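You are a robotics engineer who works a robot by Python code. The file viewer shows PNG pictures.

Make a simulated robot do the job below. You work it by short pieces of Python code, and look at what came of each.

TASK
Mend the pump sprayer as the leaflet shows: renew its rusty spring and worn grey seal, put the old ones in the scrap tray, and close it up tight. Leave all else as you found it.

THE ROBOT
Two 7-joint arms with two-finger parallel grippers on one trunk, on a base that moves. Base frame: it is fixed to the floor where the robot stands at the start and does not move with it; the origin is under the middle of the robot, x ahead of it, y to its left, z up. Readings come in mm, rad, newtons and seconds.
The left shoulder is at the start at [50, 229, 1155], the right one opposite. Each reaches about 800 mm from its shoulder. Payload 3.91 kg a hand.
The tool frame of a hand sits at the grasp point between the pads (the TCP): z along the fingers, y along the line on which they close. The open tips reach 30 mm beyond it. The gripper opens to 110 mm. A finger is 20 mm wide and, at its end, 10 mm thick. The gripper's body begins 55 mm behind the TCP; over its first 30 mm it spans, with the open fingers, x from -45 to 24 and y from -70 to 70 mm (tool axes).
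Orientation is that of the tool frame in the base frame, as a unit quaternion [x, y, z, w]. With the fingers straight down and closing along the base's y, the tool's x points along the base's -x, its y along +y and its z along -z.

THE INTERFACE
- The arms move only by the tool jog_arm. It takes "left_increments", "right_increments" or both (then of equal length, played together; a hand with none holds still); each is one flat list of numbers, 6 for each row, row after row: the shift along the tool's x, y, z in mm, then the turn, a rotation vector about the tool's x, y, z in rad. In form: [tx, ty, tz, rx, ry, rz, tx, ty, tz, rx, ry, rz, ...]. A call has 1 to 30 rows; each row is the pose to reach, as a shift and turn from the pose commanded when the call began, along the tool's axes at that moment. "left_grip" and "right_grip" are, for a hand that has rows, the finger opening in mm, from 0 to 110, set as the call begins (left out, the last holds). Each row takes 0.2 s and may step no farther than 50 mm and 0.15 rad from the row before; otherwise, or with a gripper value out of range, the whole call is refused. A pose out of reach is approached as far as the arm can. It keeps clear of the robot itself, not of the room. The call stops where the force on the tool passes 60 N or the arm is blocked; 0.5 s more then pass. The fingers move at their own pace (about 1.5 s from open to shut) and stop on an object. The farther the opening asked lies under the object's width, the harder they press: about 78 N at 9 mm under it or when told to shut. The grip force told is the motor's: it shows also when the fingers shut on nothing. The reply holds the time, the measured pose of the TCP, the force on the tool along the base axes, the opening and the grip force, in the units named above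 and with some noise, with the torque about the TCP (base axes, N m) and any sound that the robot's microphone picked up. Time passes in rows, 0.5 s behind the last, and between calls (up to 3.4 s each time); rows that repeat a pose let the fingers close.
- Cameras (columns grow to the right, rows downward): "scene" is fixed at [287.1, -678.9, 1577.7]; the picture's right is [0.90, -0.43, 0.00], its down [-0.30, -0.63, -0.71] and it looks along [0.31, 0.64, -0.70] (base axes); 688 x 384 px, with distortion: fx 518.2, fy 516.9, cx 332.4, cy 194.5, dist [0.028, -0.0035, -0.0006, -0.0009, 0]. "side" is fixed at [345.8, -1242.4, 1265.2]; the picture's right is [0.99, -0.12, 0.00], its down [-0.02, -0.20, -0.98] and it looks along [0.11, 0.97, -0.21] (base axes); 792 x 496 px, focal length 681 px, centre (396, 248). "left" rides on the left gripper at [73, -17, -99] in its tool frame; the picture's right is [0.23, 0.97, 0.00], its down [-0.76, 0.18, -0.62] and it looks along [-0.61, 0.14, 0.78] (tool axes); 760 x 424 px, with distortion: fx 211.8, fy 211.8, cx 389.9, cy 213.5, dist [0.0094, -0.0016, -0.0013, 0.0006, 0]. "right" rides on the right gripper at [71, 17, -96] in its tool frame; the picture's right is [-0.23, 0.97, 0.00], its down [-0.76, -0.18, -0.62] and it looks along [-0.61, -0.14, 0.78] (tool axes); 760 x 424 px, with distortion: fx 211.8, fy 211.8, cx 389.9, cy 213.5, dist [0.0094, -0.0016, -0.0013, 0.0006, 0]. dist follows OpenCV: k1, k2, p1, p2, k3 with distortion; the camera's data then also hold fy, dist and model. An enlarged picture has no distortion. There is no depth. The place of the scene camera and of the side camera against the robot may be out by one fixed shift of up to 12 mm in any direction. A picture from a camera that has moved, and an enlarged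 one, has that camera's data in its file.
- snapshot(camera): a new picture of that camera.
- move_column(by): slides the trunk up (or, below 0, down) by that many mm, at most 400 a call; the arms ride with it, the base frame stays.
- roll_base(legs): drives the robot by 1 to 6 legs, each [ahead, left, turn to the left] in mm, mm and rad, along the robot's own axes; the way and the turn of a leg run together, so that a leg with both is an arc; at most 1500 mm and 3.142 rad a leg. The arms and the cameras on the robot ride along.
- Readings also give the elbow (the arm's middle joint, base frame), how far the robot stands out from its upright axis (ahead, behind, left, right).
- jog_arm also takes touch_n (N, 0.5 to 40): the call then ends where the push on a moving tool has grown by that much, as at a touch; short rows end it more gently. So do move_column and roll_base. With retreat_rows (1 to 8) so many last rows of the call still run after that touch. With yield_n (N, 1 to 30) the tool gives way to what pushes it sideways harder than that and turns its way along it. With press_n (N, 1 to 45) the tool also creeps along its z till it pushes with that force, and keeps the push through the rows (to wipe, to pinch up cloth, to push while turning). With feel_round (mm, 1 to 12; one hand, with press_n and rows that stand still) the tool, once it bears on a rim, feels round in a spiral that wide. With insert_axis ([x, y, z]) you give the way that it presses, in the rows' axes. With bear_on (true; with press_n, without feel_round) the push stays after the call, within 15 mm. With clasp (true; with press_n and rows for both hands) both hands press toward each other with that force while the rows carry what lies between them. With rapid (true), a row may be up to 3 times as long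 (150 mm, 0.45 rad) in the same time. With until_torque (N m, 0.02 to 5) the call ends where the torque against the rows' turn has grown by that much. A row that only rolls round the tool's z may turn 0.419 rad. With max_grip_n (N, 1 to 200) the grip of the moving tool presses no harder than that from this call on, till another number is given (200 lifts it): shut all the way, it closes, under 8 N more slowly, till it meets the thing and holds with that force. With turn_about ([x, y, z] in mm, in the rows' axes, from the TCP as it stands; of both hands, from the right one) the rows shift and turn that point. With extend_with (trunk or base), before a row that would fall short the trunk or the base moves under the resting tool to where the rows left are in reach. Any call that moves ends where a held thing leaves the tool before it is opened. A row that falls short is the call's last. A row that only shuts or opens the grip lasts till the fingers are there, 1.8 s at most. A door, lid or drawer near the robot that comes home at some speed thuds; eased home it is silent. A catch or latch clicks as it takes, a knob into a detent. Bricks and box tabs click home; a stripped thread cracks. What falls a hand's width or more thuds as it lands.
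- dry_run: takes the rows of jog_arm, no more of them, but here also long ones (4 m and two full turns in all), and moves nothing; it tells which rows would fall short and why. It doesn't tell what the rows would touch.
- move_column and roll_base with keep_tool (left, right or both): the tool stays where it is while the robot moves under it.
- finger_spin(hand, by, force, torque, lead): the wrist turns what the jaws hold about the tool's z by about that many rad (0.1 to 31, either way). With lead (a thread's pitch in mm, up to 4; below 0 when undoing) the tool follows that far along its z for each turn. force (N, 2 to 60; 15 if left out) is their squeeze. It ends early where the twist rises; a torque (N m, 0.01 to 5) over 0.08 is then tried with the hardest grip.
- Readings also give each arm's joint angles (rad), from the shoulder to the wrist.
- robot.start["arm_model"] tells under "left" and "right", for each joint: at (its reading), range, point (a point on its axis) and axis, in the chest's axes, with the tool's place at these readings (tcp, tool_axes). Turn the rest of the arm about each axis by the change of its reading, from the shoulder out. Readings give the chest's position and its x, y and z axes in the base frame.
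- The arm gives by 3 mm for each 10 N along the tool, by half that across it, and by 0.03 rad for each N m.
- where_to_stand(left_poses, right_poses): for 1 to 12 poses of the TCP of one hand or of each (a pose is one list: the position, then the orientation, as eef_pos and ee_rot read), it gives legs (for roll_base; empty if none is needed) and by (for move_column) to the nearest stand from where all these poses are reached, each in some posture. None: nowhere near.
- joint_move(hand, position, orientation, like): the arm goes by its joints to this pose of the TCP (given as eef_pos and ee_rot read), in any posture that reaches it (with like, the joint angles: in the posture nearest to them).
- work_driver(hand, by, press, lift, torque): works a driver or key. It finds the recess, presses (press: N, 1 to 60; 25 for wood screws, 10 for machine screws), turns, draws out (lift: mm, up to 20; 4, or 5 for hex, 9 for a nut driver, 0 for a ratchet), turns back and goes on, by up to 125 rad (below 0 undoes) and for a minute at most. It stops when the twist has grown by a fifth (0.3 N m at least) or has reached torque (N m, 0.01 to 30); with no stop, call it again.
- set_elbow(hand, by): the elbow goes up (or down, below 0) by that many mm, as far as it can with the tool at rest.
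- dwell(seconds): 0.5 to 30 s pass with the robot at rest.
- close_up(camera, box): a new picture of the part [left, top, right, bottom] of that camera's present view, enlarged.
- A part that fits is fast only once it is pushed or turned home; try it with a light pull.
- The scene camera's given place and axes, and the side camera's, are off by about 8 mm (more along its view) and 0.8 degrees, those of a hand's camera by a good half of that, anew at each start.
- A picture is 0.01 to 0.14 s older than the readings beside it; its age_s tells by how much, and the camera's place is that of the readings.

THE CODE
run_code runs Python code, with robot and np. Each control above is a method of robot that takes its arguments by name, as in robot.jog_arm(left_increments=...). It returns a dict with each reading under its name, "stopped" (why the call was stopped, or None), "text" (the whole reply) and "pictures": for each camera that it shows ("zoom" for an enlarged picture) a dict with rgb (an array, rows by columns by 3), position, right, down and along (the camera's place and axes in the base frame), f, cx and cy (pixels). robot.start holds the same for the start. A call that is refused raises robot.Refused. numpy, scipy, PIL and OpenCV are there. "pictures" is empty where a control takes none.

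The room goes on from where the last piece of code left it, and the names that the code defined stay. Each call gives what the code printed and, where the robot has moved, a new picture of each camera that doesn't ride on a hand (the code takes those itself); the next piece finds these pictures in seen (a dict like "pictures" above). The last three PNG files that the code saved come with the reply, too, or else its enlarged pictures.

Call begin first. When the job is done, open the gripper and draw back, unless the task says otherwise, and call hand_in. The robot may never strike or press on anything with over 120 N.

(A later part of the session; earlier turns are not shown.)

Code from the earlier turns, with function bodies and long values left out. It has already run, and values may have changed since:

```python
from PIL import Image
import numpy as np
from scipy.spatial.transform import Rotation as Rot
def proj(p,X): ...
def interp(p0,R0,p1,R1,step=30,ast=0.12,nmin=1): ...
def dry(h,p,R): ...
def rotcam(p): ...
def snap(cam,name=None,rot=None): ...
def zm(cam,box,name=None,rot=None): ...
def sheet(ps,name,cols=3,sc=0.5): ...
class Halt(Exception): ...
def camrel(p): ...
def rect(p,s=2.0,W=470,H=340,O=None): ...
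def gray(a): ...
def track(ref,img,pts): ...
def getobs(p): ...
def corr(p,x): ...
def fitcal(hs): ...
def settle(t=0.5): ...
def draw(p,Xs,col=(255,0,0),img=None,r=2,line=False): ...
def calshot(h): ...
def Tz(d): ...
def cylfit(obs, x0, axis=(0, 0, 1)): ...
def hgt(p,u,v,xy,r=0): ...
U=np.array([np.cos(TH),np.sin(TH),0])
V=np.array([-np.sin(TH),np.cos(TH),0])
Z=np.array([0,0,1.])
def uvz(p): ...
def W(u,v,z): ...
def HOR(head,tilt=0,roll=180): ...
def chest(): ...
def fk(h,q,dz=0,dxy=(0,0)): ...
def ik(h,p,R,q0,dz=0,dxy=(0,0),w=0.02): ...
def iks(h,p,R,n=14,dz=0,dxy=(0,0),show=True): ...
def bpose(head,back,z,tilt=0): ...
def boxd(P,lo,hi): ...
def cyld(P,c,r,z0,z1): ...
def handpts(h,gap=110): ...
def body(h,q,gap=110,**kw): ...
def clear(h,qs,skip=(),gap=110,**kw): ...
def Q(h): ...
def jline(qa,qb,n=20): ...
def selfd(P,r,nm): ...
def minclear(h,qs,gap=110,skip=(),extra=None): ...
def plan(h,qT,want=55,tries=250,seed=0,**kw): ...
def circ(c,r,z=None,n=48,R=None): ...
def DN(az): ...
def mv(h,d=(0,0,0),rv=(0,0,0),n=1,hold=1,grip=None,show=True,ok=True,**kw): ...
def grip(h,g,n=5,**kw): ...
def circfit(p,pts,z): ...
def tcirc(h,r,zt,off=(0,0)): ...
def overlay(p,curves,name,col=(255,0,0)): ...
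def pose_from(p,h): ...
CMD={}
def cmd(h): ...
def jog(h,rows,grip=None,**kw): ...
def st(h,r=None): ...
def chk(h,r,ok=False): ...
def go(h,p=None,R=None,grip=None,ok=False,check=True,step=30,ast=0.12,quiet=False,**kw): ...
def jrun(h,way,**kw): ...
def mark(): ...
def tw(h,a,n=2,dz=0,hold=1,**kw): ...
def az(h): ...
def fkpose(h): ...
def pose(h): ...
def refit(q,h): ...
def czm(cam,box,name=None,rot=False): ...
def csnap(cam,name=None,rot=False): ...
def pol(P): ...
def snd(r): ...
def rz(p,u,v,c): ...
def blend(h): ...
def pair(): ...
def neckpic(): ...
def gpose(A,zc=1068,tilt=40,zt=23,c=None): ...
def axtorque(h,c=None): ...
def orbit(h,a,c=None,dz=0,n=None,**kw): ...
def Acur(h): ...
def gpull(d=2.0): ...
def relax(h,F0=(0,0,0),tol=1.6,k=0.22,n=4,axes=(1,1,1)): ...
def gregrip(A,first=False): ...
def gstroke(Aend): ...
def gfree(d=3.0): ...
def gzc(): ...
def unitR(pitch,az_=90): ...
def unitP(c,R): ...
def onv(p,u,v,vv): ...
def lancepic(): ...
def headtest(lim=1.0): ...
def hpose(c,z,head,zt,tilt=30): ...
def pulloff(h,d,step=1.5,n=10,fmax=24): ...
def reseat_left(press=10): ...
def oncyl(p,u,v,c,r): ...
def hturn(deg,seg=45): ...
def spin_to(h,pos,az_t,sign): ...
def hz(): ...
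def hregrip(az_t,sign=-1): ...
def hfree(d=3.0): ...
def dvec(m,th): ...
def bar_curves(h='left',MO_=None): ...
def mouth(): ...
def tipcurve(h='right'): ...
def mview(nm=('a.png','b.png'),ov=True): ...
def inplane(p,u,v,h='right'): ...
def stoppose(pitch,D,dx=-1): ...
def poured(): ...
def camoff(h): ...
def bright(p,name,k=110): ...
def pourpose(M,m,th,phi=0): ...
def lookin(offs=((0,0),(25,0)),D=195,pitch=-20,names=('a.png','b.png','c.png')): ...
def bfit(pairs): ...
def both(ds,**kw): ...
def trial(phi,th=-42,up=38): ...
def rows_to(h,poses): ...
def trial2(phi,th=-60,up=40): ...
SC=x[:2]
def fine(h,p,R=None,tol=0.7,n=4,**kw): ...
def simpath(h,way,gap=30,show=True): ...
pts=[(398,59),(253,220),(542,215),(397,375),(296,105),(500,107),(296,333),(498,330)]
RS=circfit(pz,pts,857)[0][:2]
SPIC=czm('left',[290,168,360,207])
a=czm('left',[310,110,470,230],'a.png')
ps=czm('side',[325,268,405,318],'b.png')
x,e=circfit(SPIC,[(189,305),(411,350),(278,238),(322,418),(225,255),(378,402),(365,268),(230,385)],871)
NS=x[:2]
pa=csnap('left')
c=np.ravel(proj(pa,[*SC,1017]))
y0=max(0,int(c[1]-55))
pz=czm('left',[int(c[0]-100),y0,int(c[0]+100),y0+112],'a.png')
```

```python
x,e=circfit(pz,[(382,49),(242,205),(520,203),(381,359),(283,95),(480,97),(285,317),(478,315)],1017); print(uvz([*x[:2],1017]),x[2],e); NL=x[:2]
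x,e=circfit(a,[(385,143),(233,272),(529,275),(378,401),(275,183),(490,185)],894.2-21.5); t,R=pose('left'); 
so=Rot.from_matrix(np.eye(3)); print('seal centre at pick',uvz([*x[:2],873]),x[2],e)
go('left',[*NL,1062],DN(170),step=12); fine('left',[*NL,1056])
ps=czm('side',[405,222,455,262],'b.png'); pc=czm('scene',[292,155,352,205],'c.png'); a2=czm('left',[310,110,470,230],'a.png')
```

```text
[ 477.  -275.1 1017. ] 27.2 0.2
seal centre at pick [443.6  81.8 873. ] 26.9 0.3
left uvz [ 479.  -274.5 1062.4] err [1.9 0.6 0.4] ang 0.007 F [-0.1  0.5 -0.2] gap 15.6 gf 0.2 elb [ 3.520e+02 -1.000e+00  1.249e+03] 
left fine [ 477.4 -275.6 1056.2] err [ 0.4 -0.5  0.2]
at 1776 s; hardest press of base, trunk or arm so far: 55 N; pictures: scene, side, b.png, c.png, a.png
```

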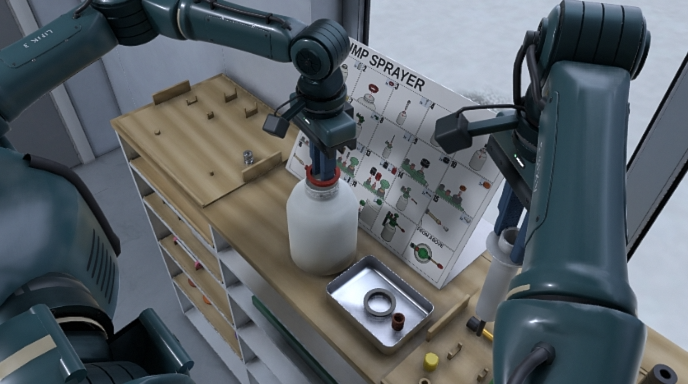

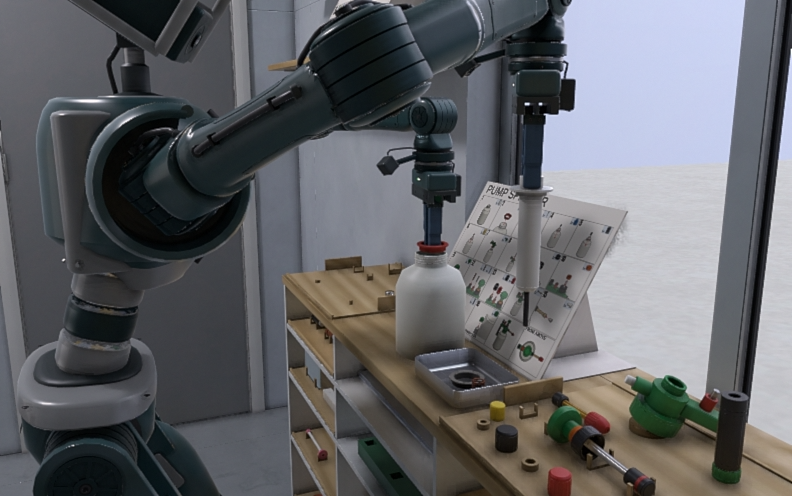

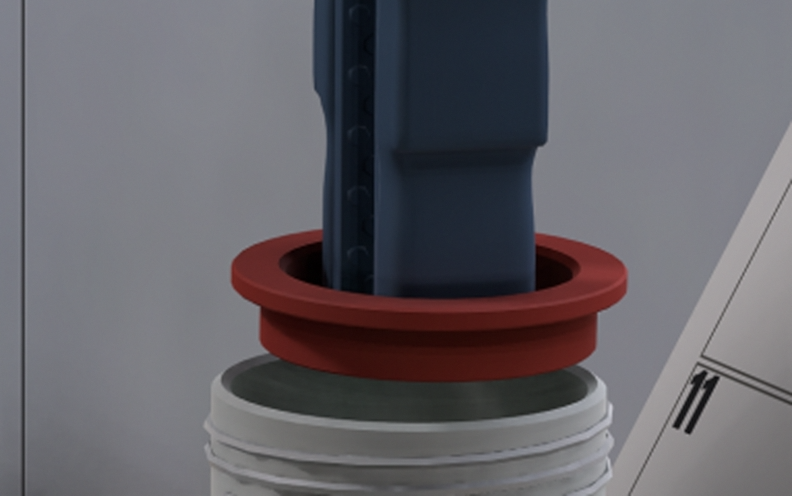

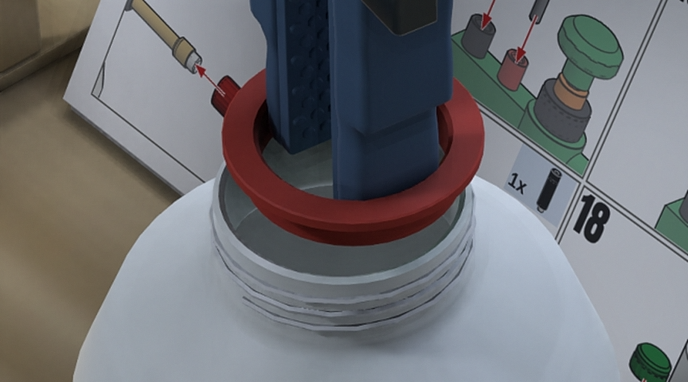

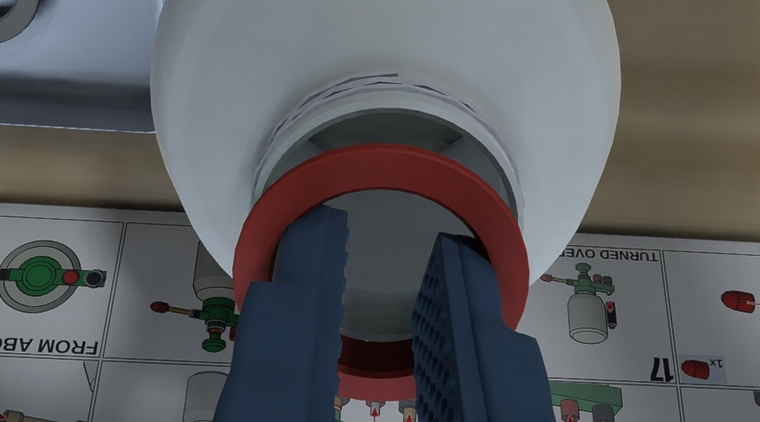

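```python
xs,e=circfit(a2,[(385,143),(233,272),(529,275),(378,401),(275,183),(490,185)],pose('left')[0][2]-21.5); print(uvz([*xs[:2],0]),xs[2],e)
xn,e=circfit(a2,[(388,108),(262,192),(515,203),(300,138),(478,143)],1017); print(uvz([*xn[:2],0]),xn[2],e)
c1,_=cylfit([(ps,231,272,0),(ps,627,277,0),(a2,233,272,0),(a2,529,275,0)],NL); c2,_=cylfit([(ps,210,395,0),(ps,607,395,0),(a2,252,205,0),(a2,523,225,0)],NL)
print(uvz([*c1[:2],0]),c1[2],uvz([*c2[:2],0]),c2[2])
t=pose('left')[0]; tg=t[:2]+(c2[:2]-c1[:2]); print(uvz([*tg,0]))
fine('left',[*tg,1053],tol=0.6)
go('left',[*tg,1038],DN(170),step=1.5,touch_n=2.5,ok=True)
ps=czm('side',[405,222,455,262],'b.png'); pc=czm('scene',[292,155,352,205],'c.png')
```

```text
[ 478.  -276.6    0. ] 26.9 0.3
[ 477.2 -275.5    0. ] 25.8 0.2
[ 478.8 -276.6    0. ] 26.6 [ 476.3 -275.9    0. ] 26.6
[ 474.9 -274.9    0. ]
left fine [ 475.  -275.3 1052.8] err [ 0.1 -0.4 -0.2]
left uvz [ 475.6 -275.5 1041.8] err [ 0.6 -0.7  3.8] ang 0.003 F [0.  0.1 0.4] gap 15.7 gf 0.0 elb [ 3.530e+02 -1.000e+00  1.238e+03] STOP stopped in row 10 (left hand): the force on the tool changed by as much as was a
at 1783 s; hardest press of base, trunk or arm so far: 55 N; pictures: scene, side, b.png, c.png
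```

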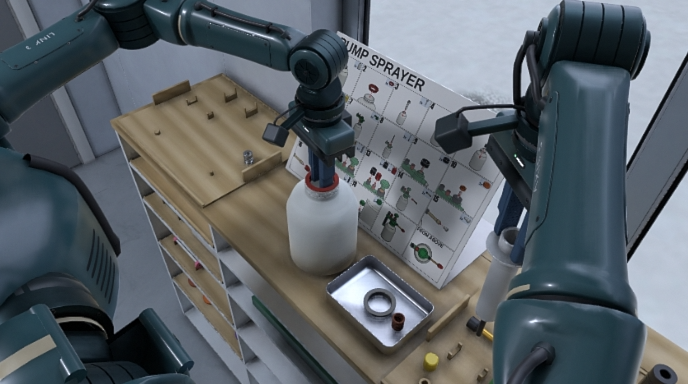

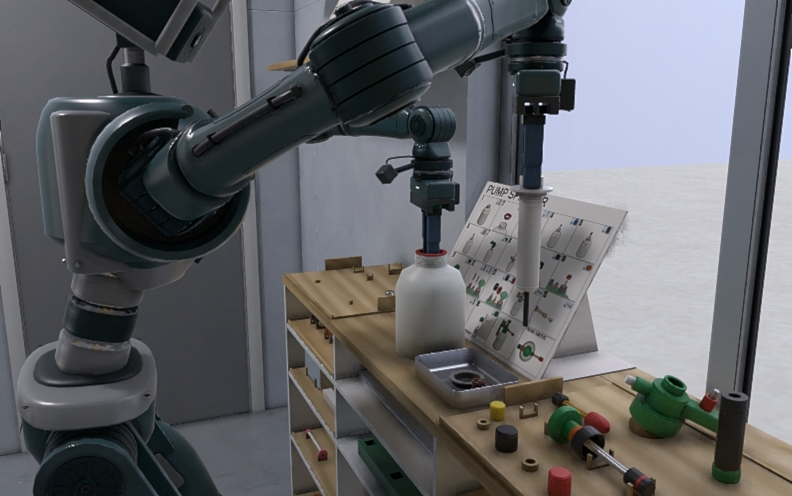

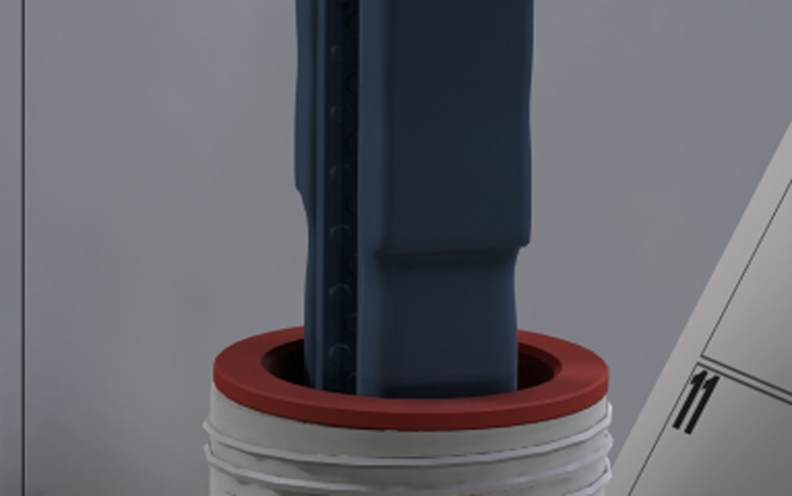

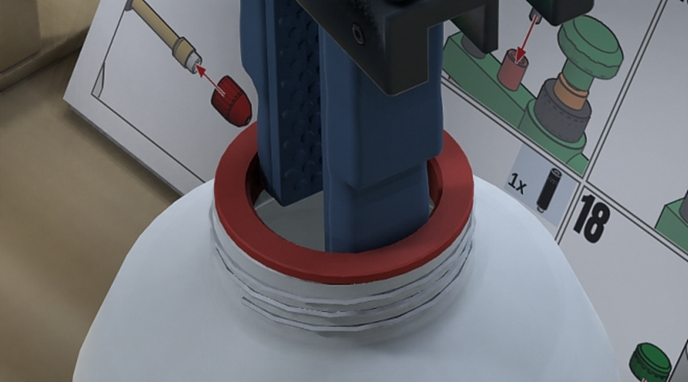

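```python
mv('left',-Z*2.5,n=2); settle(); st('left'); mv('left',Z*2,n=1); settle()
grip('left',3,n=4); CMD.pop('left',None)
go('left',[*tg,1085],DN(170),step=8)
ps=czm('side',[405,232,455,272],'b.png')
go('left',W(455,-140,1085),DN(150),step=25,grip=36)
go('left',W(470,-50,985),DN(120),step=25)
go('left',W(525,-10,935),DN(110),step=20)
pa=csnap('left'); c=np.ravel(proj(pa,[*NS,865])); print(c)
y0=max(0,int(c[1]-25)); pz=czm('left',[int(c[0]-45),y0,int(c[0]+45),y0+50],'a.png')
```

```text
left uvz [ 475.1 -274.5 1041.8] F [0.6 0.  5.7] T [-0.13 -0.02 -0.01] gap 15.7 gf 0.1 
left uvz [ 475.1 -274.5 1041.7] F [0.5 1.  5.1] T [-0.12  0.03  0.  ] gap 15.7 gf 0.1 
left uvz [ 474.6 -275.1 1042.4] F [0.9 0.8 2.6] T [-0.06 -0.    0.01] gap 15.7 gf 0.0 
left uvz [ 474.9 -275.1 1041.4] F [-0.1  0.2  0.4] T [-0.01 -0.02 -0.01] gap 2.2 gf 0.1 
left uvz [ 475.7 -273.9 1086. ] err [0.8 1.  1. ] ang 0.006 F [0.3 0.4 0. ] gap 2.2 gf 0.0 elb [ 350.   -0. 1256.] 
left uvz [ 456.4 -141.2 1084.1] err [ 1.4 -1.2 -0.9] ang 0.006 F [-0.2  0.   0.2] gap 36.1 gf 0.1 elb [ 311.  123. 1248.] 
left uvz [469.8 -49.  983.9] err [-0.2  1.  -1.1] ang 0.003 F [-0.3 -0.1  0.3] gap 36.1 gf 0.1 elb [ 278.  182. 1195.] 
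left uvz [524.8 -10.  935.4] err [-0.2 -0.   0.4] ang 0.007 F [ 0.   0.1 -0. ] gap 36.1 gf 0.0 elb [ 291.  172. 1174.] 
[402.59764542 129.06091821]
at 1795 s; hardest press of base, trunk or arm so far: 55 N; pictures: scene, side, b.png, a.png
```

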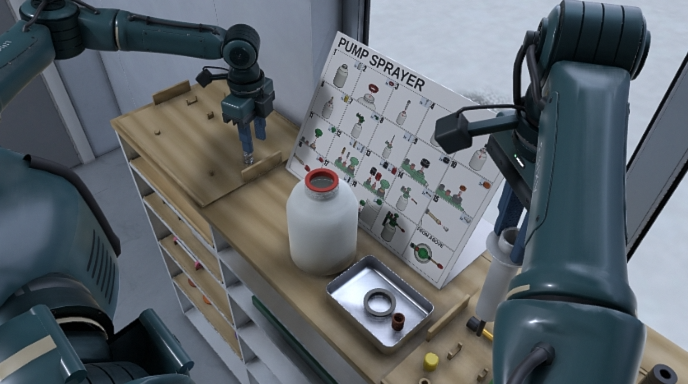

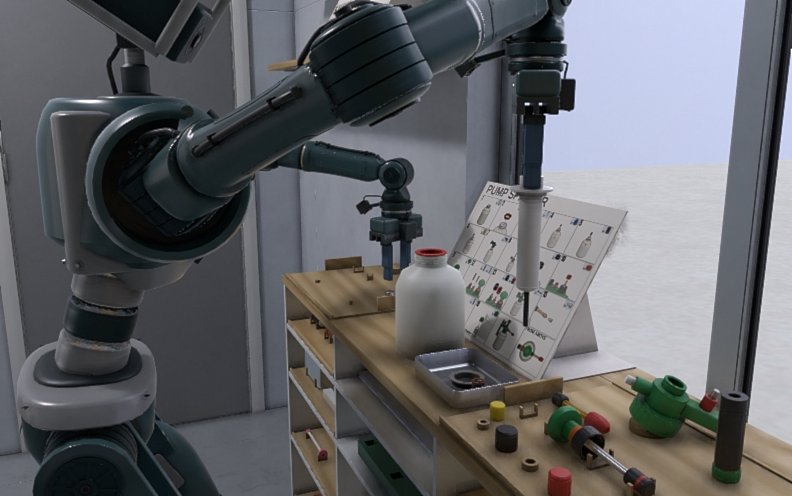

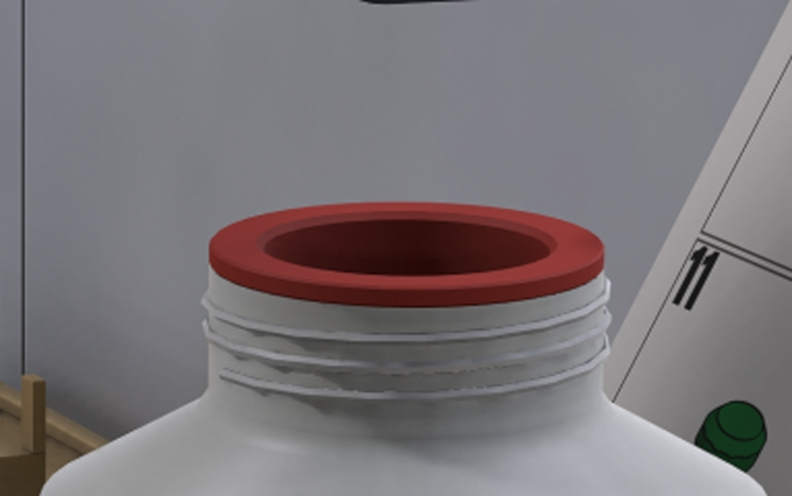

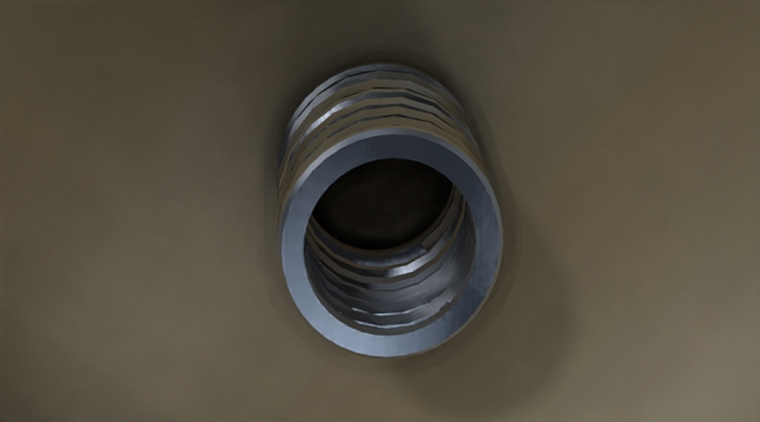

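```python
x,e=circfit(pz,[(390,130),(281,245),(502,240),(392,358),(313,163),(470,162),(313,325),(470,322)],871); print(uvz([*x[:2],871]),x[2],e); NS2=x[:2]
BC=(np.array(SC)+np.array(tg))/2; print(uvz([*BC,0]))
go('right',W(450,-480,1255),DN(150),step=25)
go('right',[*BC,1250],DN(150),step=25)
go('right',[*BC,1205],DN(150),step=10,touch_n=2)
ps=czm('side',[390,200,470,270],'a.png'); pc=czm('scene',[292,145,352,205],'c.png')
go('right',[*BC,1075],DN(150),step=8,touch_n=2)
fine('right',[*BC,1068])
ps=czm('side',[405,222,455,262],'b.png')
```

```text
[519.6  14.  871. ] 9.6 0.2
[ 474.9 -275.1    0. ]
right uvz [ 449.2 -479.1 1255.3] err [-0.8  0.9  0.3] ang 0.002 F [ 0.3 -0.2 -0.2] gap 25.9 gf 45.6 elb [ 238. -668. 1346.] 
right uvz [ 474.  -277.6 1247.6] err [-0.9 -2.5 -2.4] ang 0.001 F [-0.1  0.3 -0.4] gap 25.9 gf 45.5 elb [ 296. -511. 1365.] 
right uvz [ 474.7 -274.7 1207.1] err [-0.1  0.4  2.1] ang 0.001 F [ 0.4 -0.1 -0.5] gap 25.9 gf 44.8 elb [ 306. -520. 1352.] 
right uvz [ 473.7 -276.5 1077.3] err [-1.1 -1.4  2.3] ang 0.001 F [ 0.1  0.3 -0.3] gap 25.9 gf 45.2 elb [ 329. -536. 1305.] 
right fine [ 475.5 -275.5 1068.3] err [ 0.6 -0.4  0.3]
at 1813 s; hardest press of base, trunk or arm so far: 55 N; pictures: scene, side, a.png, c.png, b.png
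```

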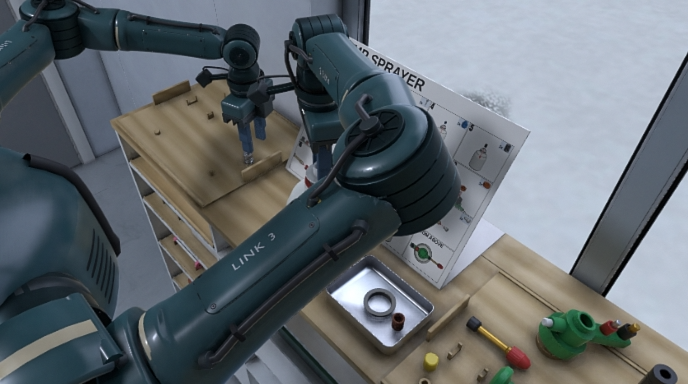

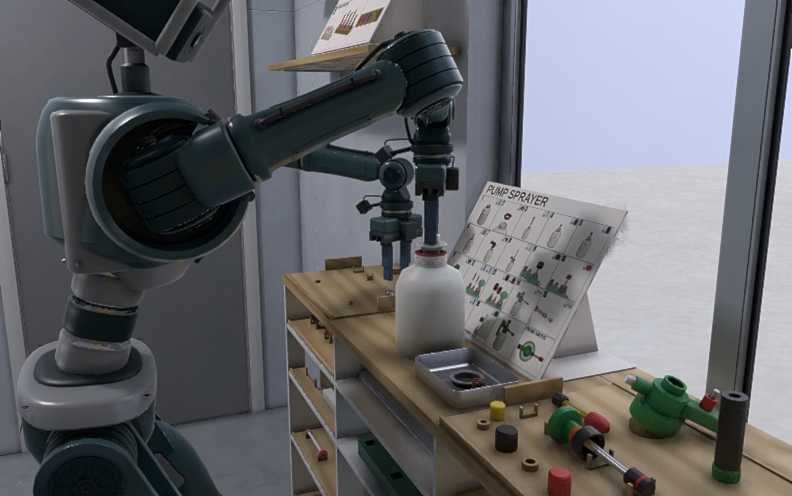

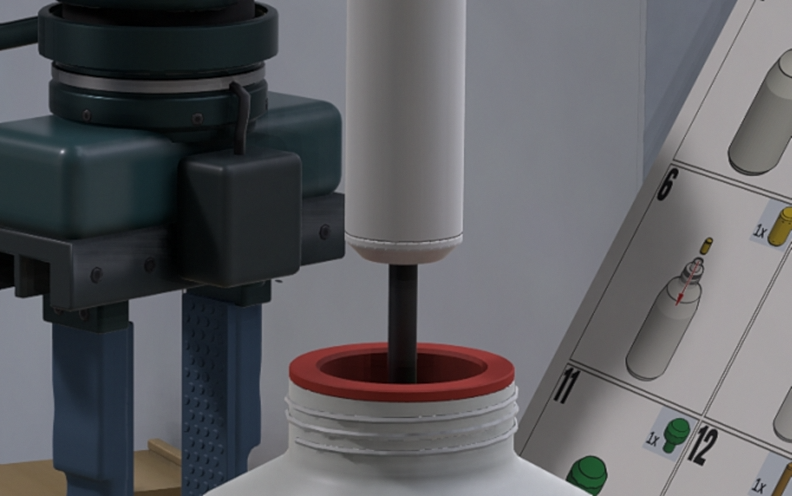

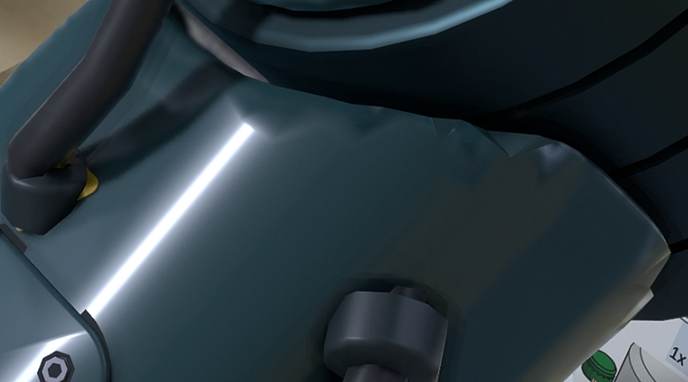

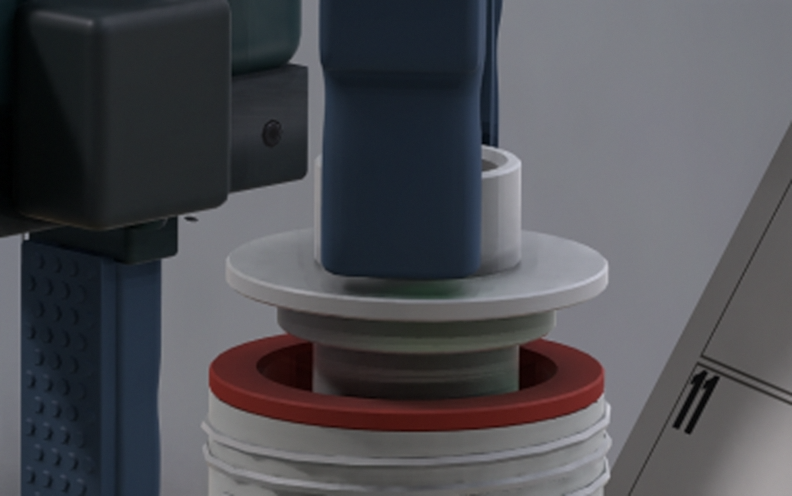

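```python
t=pose('right')[0]; tb=t-U*1.1+V*0.4
go('right',[tb[0],tb[1],1052],DN(150),step=1.5,touch_n=2.5,ok=True)
ps=czm('side',[405,232,455,272],'a.png')
z=pose('right')[0][2]
if z<1058:
    grip('right',50,n=5,max_grip_n=200); CMD.pop('right',None)
    go('right',[*BC,1100],DN(150),step=10)
    ps=czm('side',[405,232,455,272],'b.png')
```

```text
right uvz [ 475.5 -276.5 1061.4] err [ 1.1 -1.4  9.4] ang 0.002 F [-0.4 -0.  -0.3] gap 25.9 gf 45.8 elb [ 331. -536. 1298.] STOP stopped in row 7 (right hand): the force on the tool changed by as much as was a
at 1816 s; hardest press of base, trunk or arm so far: 55 N; pictures: scene, side, a.png
```

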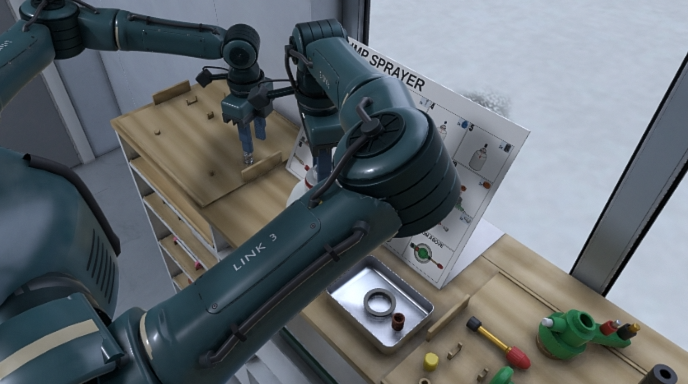

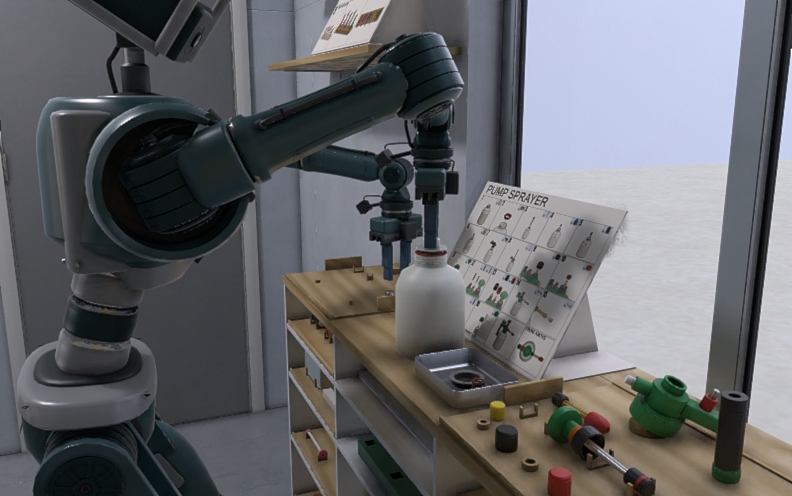

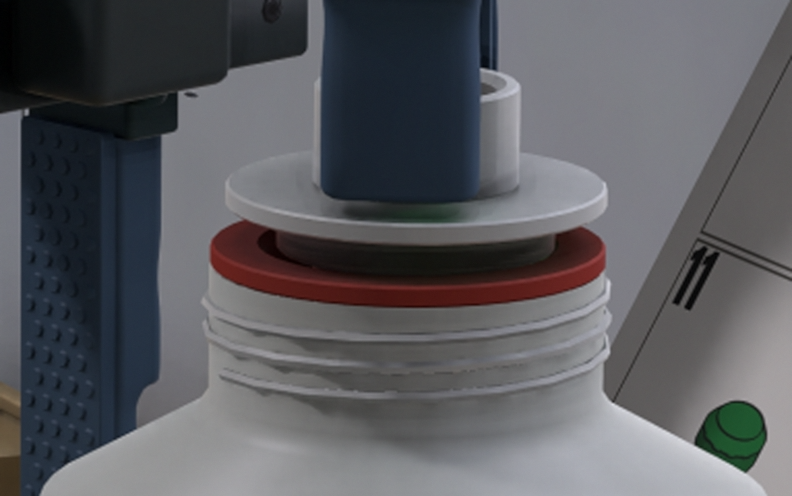

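```python
fine('right',W(474.2,-275.3,1063),tol=0.6,n=5)
ps=czm('side',[405,232,455,272],'a.png')
r=mv('right',-Z*10,n=7,touch_n=2.5); settle(); st('right')
ps=czm('side',[405,232,455,272],'b.png')
```

```text
right fine [ 474.4 -275.  1063.4] err [0.2 0.3 0.4]
right uvz [ 473.7 -274.4 1056.2] F [-0.3  0.1  0.2] T [-0.03 -0.05  0.02] gap 25.9 gf 45.3 STOP stopped in row 7 (right hand): the force on the tool changed by as much as was asked; the 
right uvz [ 473.7 -274.4 1056.2] F [ 0.3  0.1 -0.4] T [-0.02 -0.02  0.02] gap 25.9 gf 45.2
at 1819 s; hardest press of base, trunk or arm so far: 55 N; pictures: scene, side, a.png, b.png
```

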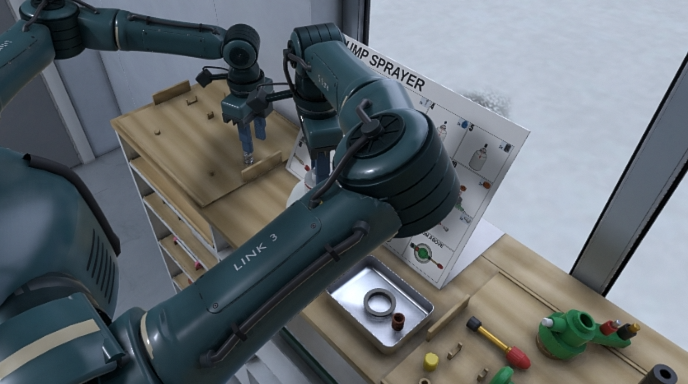

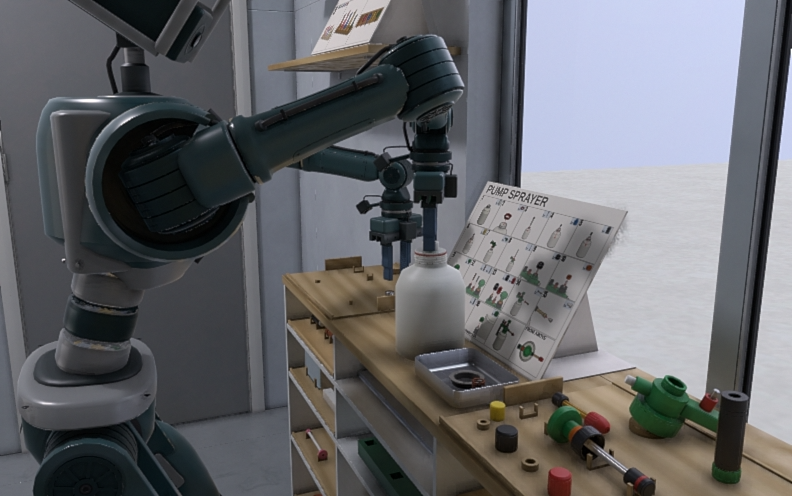

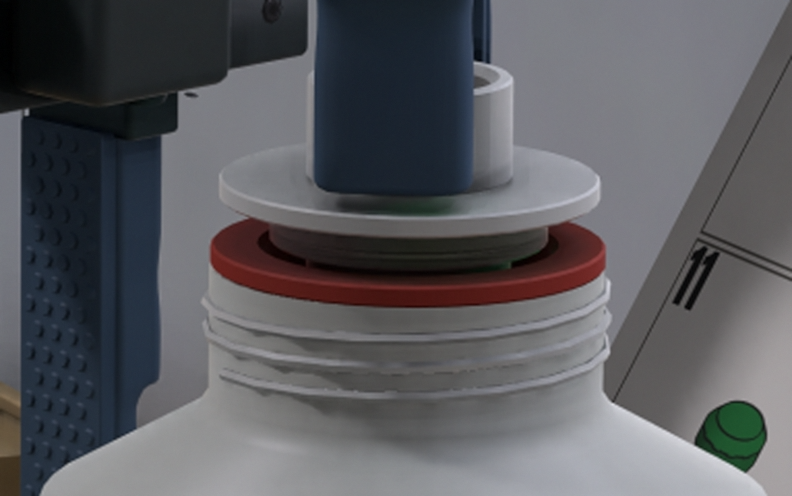

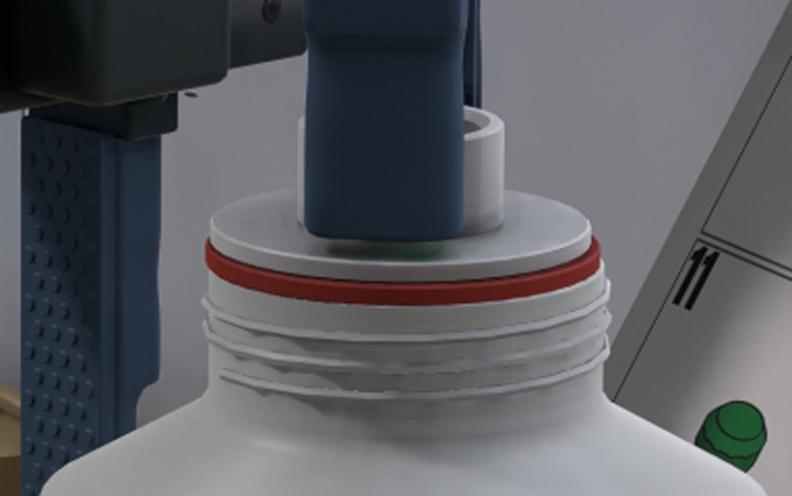

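```python
grip('right',50,n=5,max_grip_n=200); CMD.pop('right',None)
go('right',[*BC,1100],DN(150),step=10)
go('right',W(450,-480,1090),DN(110),step=25,grip=36)
go('right',W(445,-570,960),DN(70),step=25)
NSm=(np.array(NS)+np.array(NS2))/2
go('left',[*NSm,912],DN(110),step=10)
go('left',[*NSm,893],DN(110),step=4,touch_n=2); fine('left',[*NSm,893],tol=0.8)
a=czm('left',[330,130,450,230],'a.png')
grip('left',5,n=7,max_grip_n=20); settle(); st('left')
SPICK=pose('left')
for k in range(2): mv('left',Z*8,n=3); 
settle(); st('left')
a=czm('left',[330,130,450,230],'b.png'); ps=czm('side',[365,265,425,315],'c.png')
```

```text
right uvz [ 473.7 -274.4 1056.2] F [ 0.  -0.   0.1] T [0.02 0.02 0.03] gap 50.1 gf 0.0 
right uvz [ 475.8 -275.2 1099.6] err [ 1.  -0.1 -0.4] ang 0.002 F [ 0.8 -0.3 -0.2] gap 50.1 gf 0.1 elb [ 328. -534. 1312.] 
right uvz [ 449.9 -480.1 1088.8] err [-0.1 -0.1 -1.2] ang 0.002 F [ 0.2 -0.2  0.2] gap 36.1 gf 0.0 elb [ 240. -694. 1306.] 
right uvz [ 444.2 -571.   960. ] err [-0.8 -1.   0. ] ang 0.001 F [-0.2  0.   0.1] gap 36.1 gf 0.0 elb [ 216. -740. 1239.] 
left uvz [517.9  15.1 912.1] err [-1.2  0.6  0.1] ang 0.007 F [-0.3 -0.3 -0. ] gap 36.1 gf 0.2 elb [ 274.  183. 1163.] 
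left uvz [519.3  15.  893.4] err [0.1 0.6 0.4] ang 0.006 F [-0.7  0.3 -0.2] gap 36.1 gf 0.0 elb [ 277.  178. 1157.] 
left fine [519.3  15.  893.4] err [0.1 0.6 0.4]
left uvz [519.3  15.  893.6] F [ 0.  -0.1 -0. ] T [-0.01  0.    0.  ] gap 18.6 gf 18.4 
left uvz [519.3  15.  893.6] F [ 0.3  0.1 -0.1] T [ 0.06  0.01 -0.02] gap 18.6 gf 18.6 
left uvz [519.1  13.8 901.2] F [-0.4 -0.5  0.5] T [0.04 0.02 0.03] gap 18.6 gf 18.8 
left uvz [516.7  14.4 910.9] F [0.2 0.  0.2] T [-0.   -0.04  0.  ] gap 18.6 gf 18.2 
left uvz [516.9  14.4 910.8] F [-0.1  0.3 -0.4] T [-0.02  0.03  0.01] gap 18.6 gf 18.0
at 1837 s; hardest press of base, trunk or arm so far: 55 N; pictures: scene, side, a.png, b.png, c.png
```

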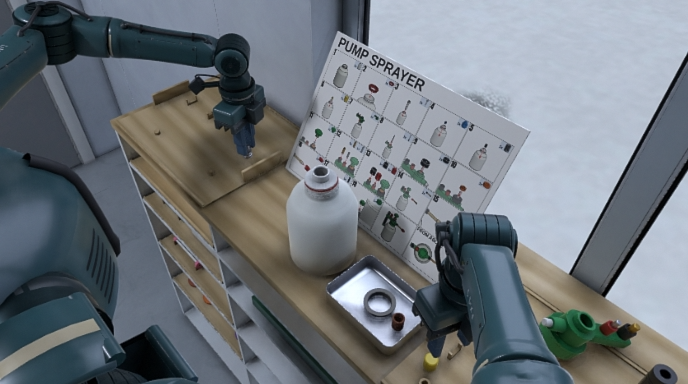

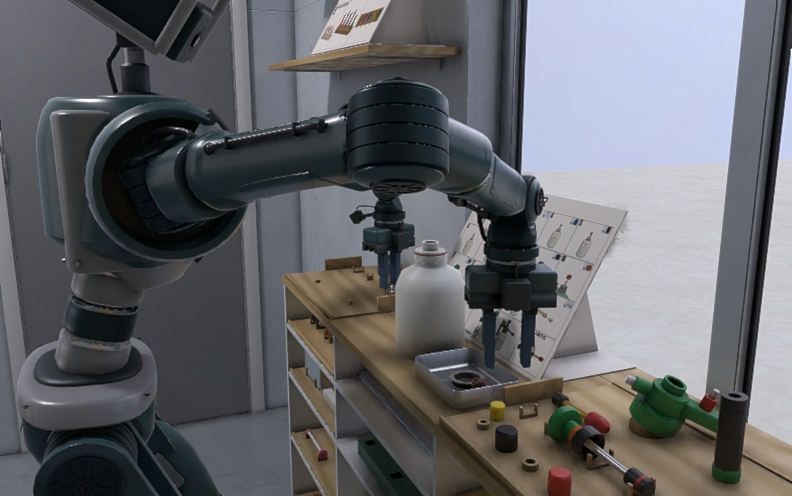

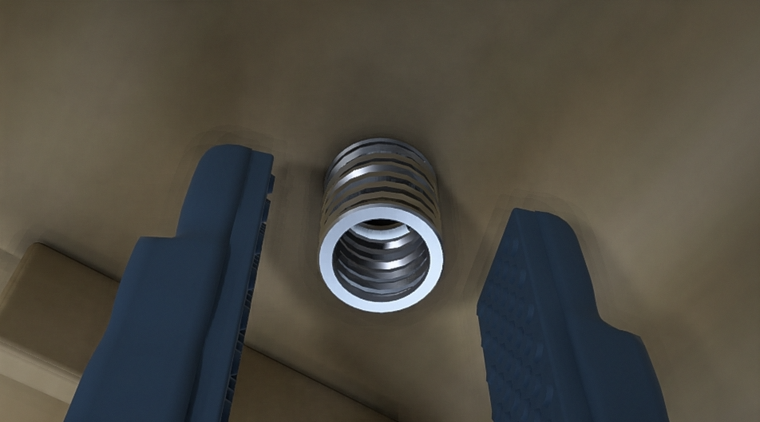

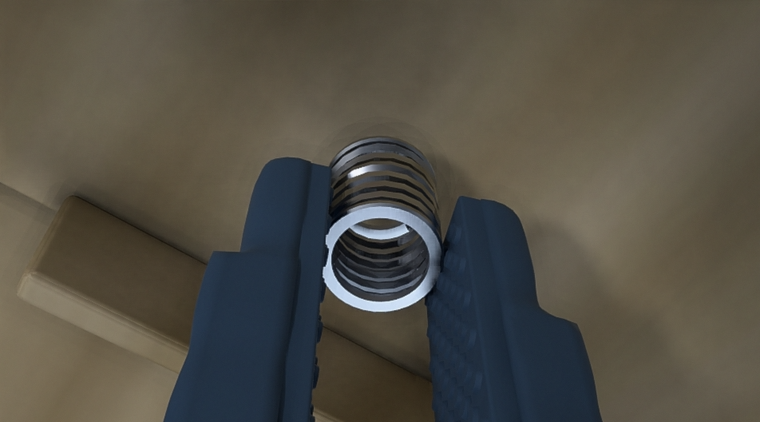

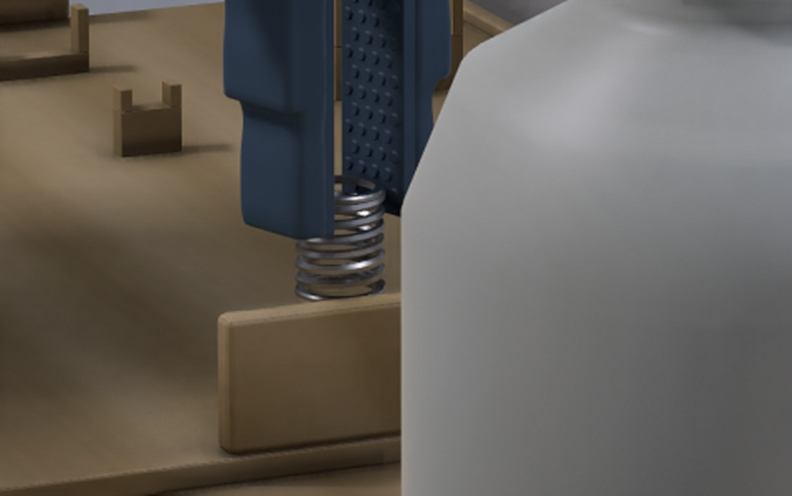

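```python
CMD.pop('left',None)
go('left',W(500,0,970),DN(110),step=15)
go('left',W(465,-70,1000),DN(130),step=25)
go('left',W(455,-140,1105),DN(160),step=25)
go('left',[*BC,1105],DN(170),step=25)
go('left',[*BC,1091],DN(170),step=7); fine('left',[*BC,1090],tol=0.7)
def alignpics(h='left'):
    return czm('side',[408,218,452,253],'a.png'),czm('scene',[300,150,344,188],'b.png'),czm(h,[345,120,435,210],'c.png')
ps,pc,ph=alignpics()
```

```text
left uvz [5.024e+02 5.000e-01 9.685e+02] err [ 2.4  0.5 -1.5] ang 0.006 F [ 0.4 -0.1 -0. ] gap 18.6 gf 18.0 elb [ 273.  189. 1182.] 
left uvz [464.3 -70.8 999.4] err [-0.7 -0.8 -0.6] ang 0.006 F [-0.1 -0.3 -0.2] gap 18.6 gf 18.6 elb [ 291.  172. 1191.] 
left uvz [ 454.3 -138.8 1105.7] err [-0.7  1.2  0.7] ang 0.009 F [-0.1 -0.2 -0. ] gap 18.6 gf 18.2 elb [ 312.  123. 1256.] 
left uvz [ 475.1 -275.3 1105. ] err [ 0.2 -0.2 -0. ] ang 0.003 F [-0.1 -0.4  0. ] gap 18.6 gf 18.7 elb [ 348.   -2. 1264.] 
left uvz [ 474.6 -275.3 1089.4] err [-0.2 -0.2 -1.6] ang 0.003 F [-0.  -0.2 -0.1] gap 18.6 gf 18.6 elb [ 352.   -2. 1253.] 
left fine [ 474.6 -275.3 1089.4] err [-0.2 -0.2 -0.6]
at 1847 s; hardest press of base, trunk or arm so far: 55 N; pictures: scene, side, a.png, b.png, c.png
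```

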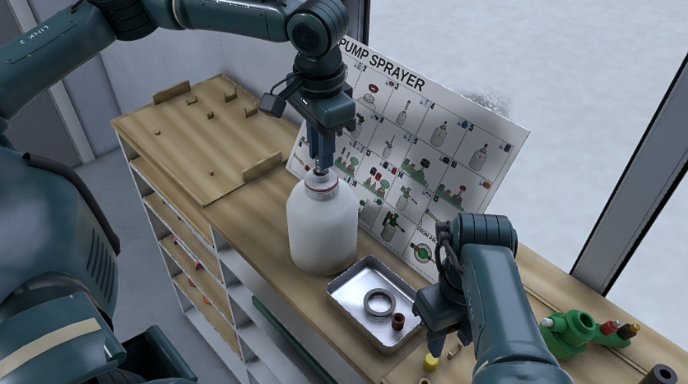

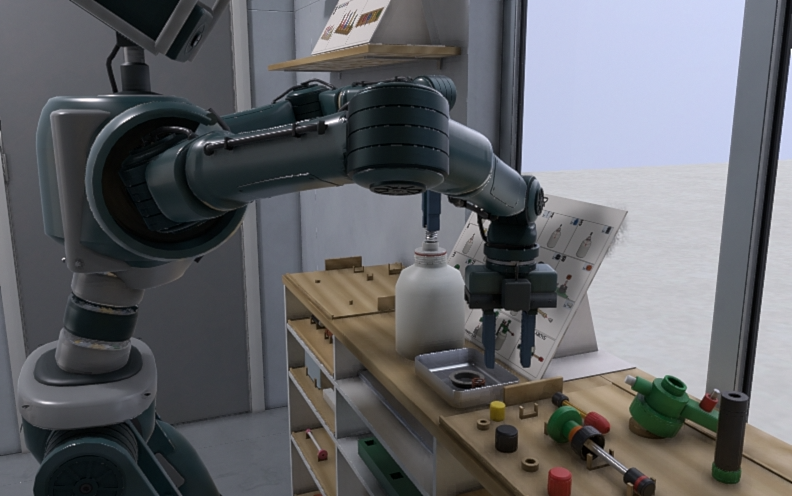

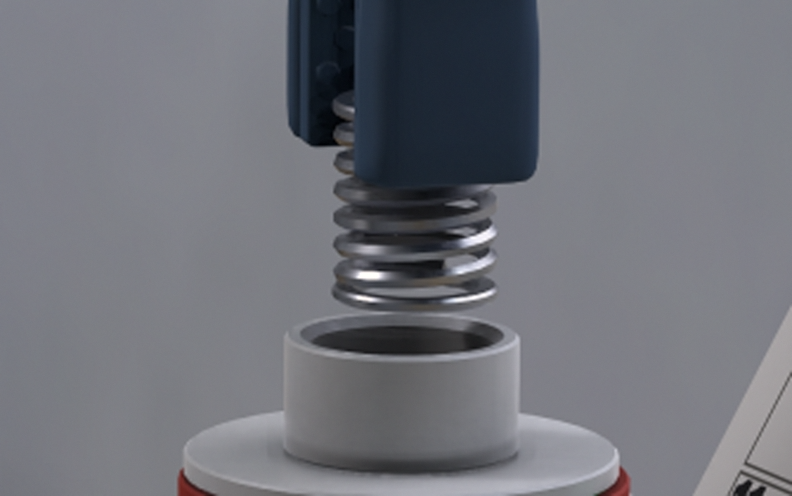

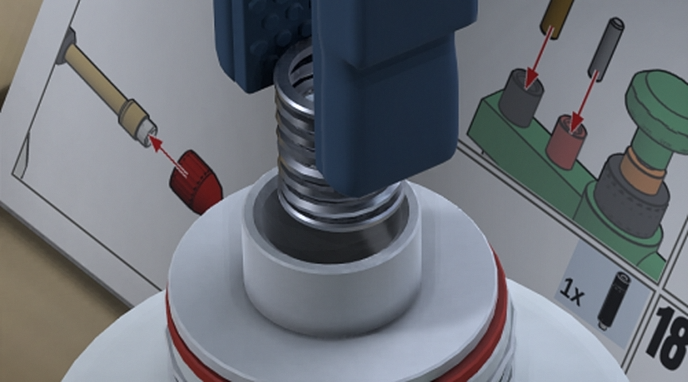

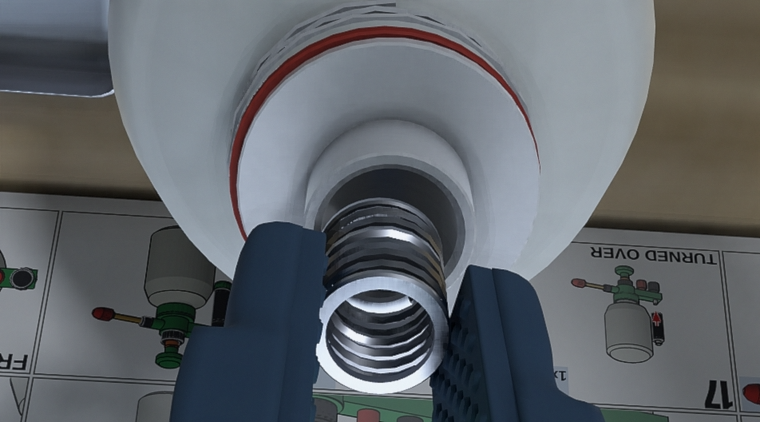

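```python
c1,r1=cylfit([(ps,332,295,0),(ps,497,295,0),(pc,278,195,0),(ph,326,250,0),(ph,443,255,0)],BC); c2,r2=cylfit([(ps,284,345,0),(ps,520,345,0),(pc,243,225,0),(pc,421,220,0),(ph,306,205,0),(ph,474,215,0)],BC)
print(uvz([*c1[:2],0]),c1[2],r1,uvz([*c2[:2],0]),c2[2],r2)
tg2=pose('left')[0][:2]+(c2[:2]-c1[:2]); print(uvz([*tg2,0]))
fine('left',[*tg2,1088],tol=0.5,n=6)
ps,pc,ph=alignpics()
r=mv('left',-Z*19,n=10,touch_n=1.5); settle(); st('left')
czm('side',[408,218,452,253],'b.png');
```

```text
[ 476.6 -275.4    0. ] 9.5 [ 0.3  0.3  0.1 -0.3 -0.4] [ 475.4 -274.6    0. ] 13.9 [ 0.2  0.1 -0.1  0.  -0.1 -0.1]
[ 473.4 -274.5    0. ]
left fine [ 473.9 -274.1 1088.4] err [0.5 0.4 0.4]
left uvz [ 473.8 -275.6 1067.8] F [-0.4  0.  -0.8] T [0.   0.   0.02] gap 18.6 gf 17.9 
left uvz [ 473.9 -275.5 1068. ] F [-0.  -0.   0.1] T [-0.01  0.01  0.01] gap 18.6 gf 18.9
at 1856 s; hardest press of base, trunk or arm so far: 55 N; pictures: scene, side, a.png, c.png, b.png
```

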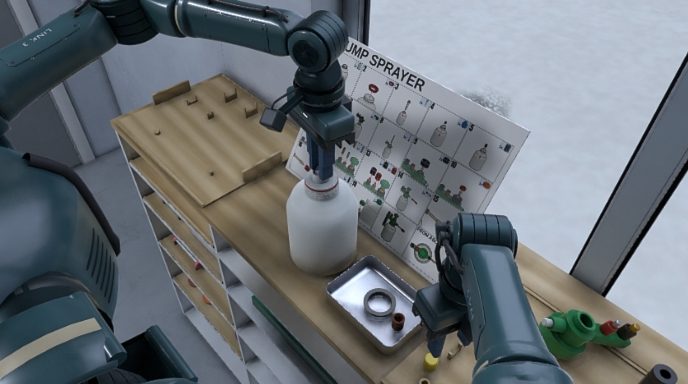

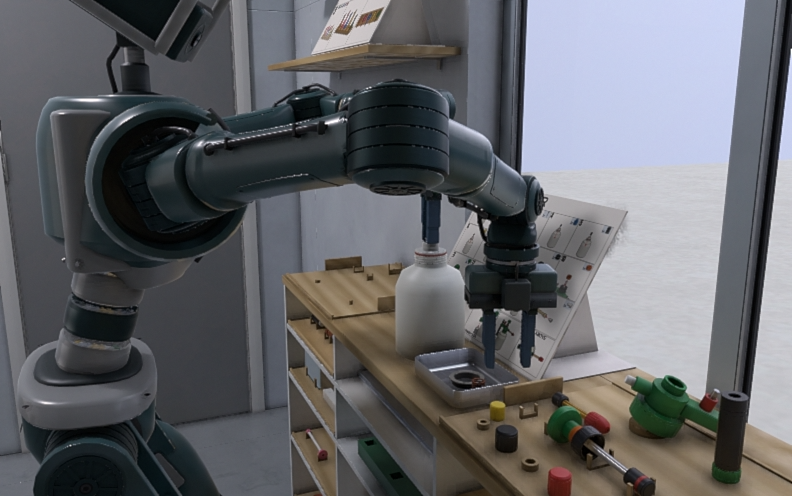

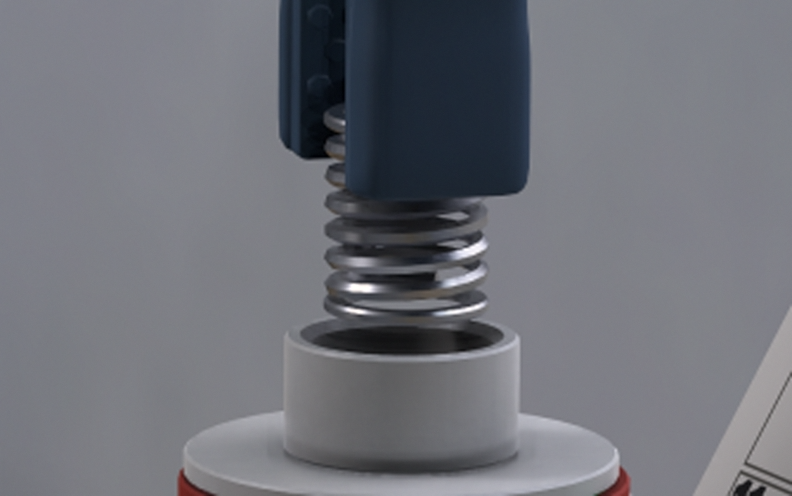

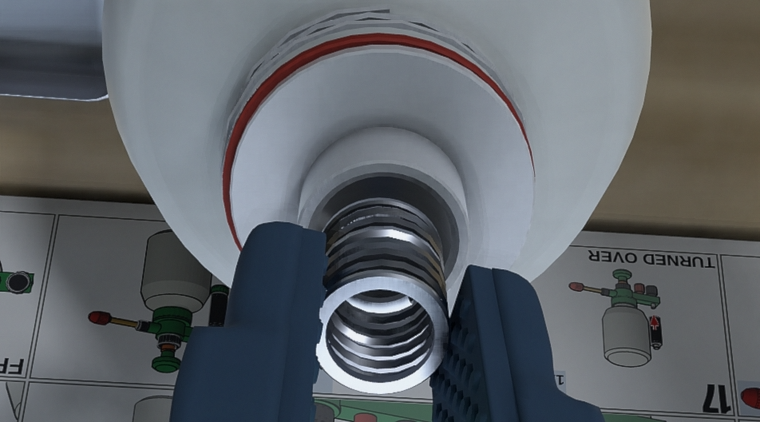

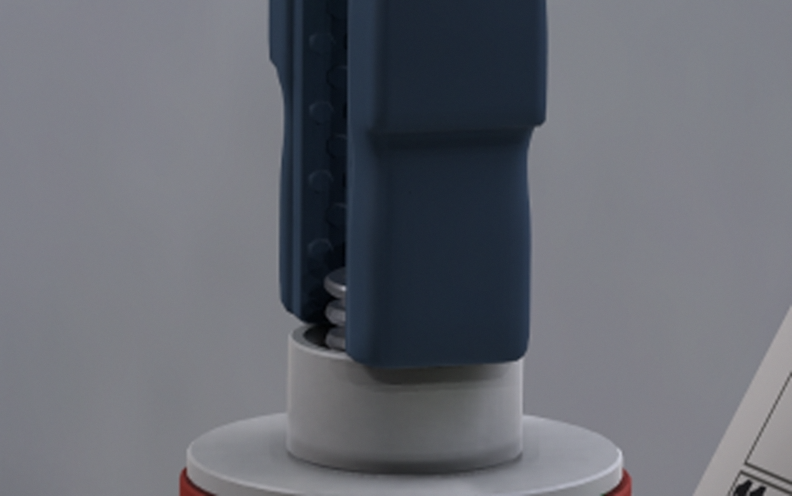

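```python
r=grip('left',36,n=5,max_grip_n=200); print([ (k,v) for k,v in r.items() if 'sound' in k or 'hear' in k]); CMD.pop('left',None)
go('left',[*BC,1100],DN(170),step=10)
COL=camoff('left'); R=DN(170)
def lookdown(h,off,R,nm,dx=(0,0),H=1200):
    go(h,np.array([*BC,H])+U*dx[0]+V*dx[1]-R.apply(off),R,step=15,quiet=True)
    pa=csnap(h); c=np.ravel(proj(pa,[*BC,990])); y0=max(0,int(c[1]-24))
    q=czm(h,[int(c[0]-43),y0,int(c[0]+43),y0+48]); bright(q,nm,110); print(uvz(q['position'])); return q
D1=lookdown('left',COL,R,'a.png',(0,0),1205); D2=lookdown('left',COL,R,'b.png',(-14,0),1205)
```

```text
>> heard thud
left uvz [ 473.9 -275.5 1068. ] F [-0.1 -0.   0.2] T [0. 0. 0.] gap 35.5 gf 0.0 
[('heard', 'thud')]
left uvz [ 474.5 -275.9 1101.2] err [-0.4 -0.8  1.2] ang 0.003 F [-0.2 -0.2  0.5] gap 35.5 gf 0.1 elb [ 350.   -3. 1263.] 
[ 474.6 -275.6 1206.4]
[ 460.3 -271.5 1204.8]
at 1862 s; hardest press of base, trunk or arm so far: 55 N; pictures: scene, side, a.png, b.png
```

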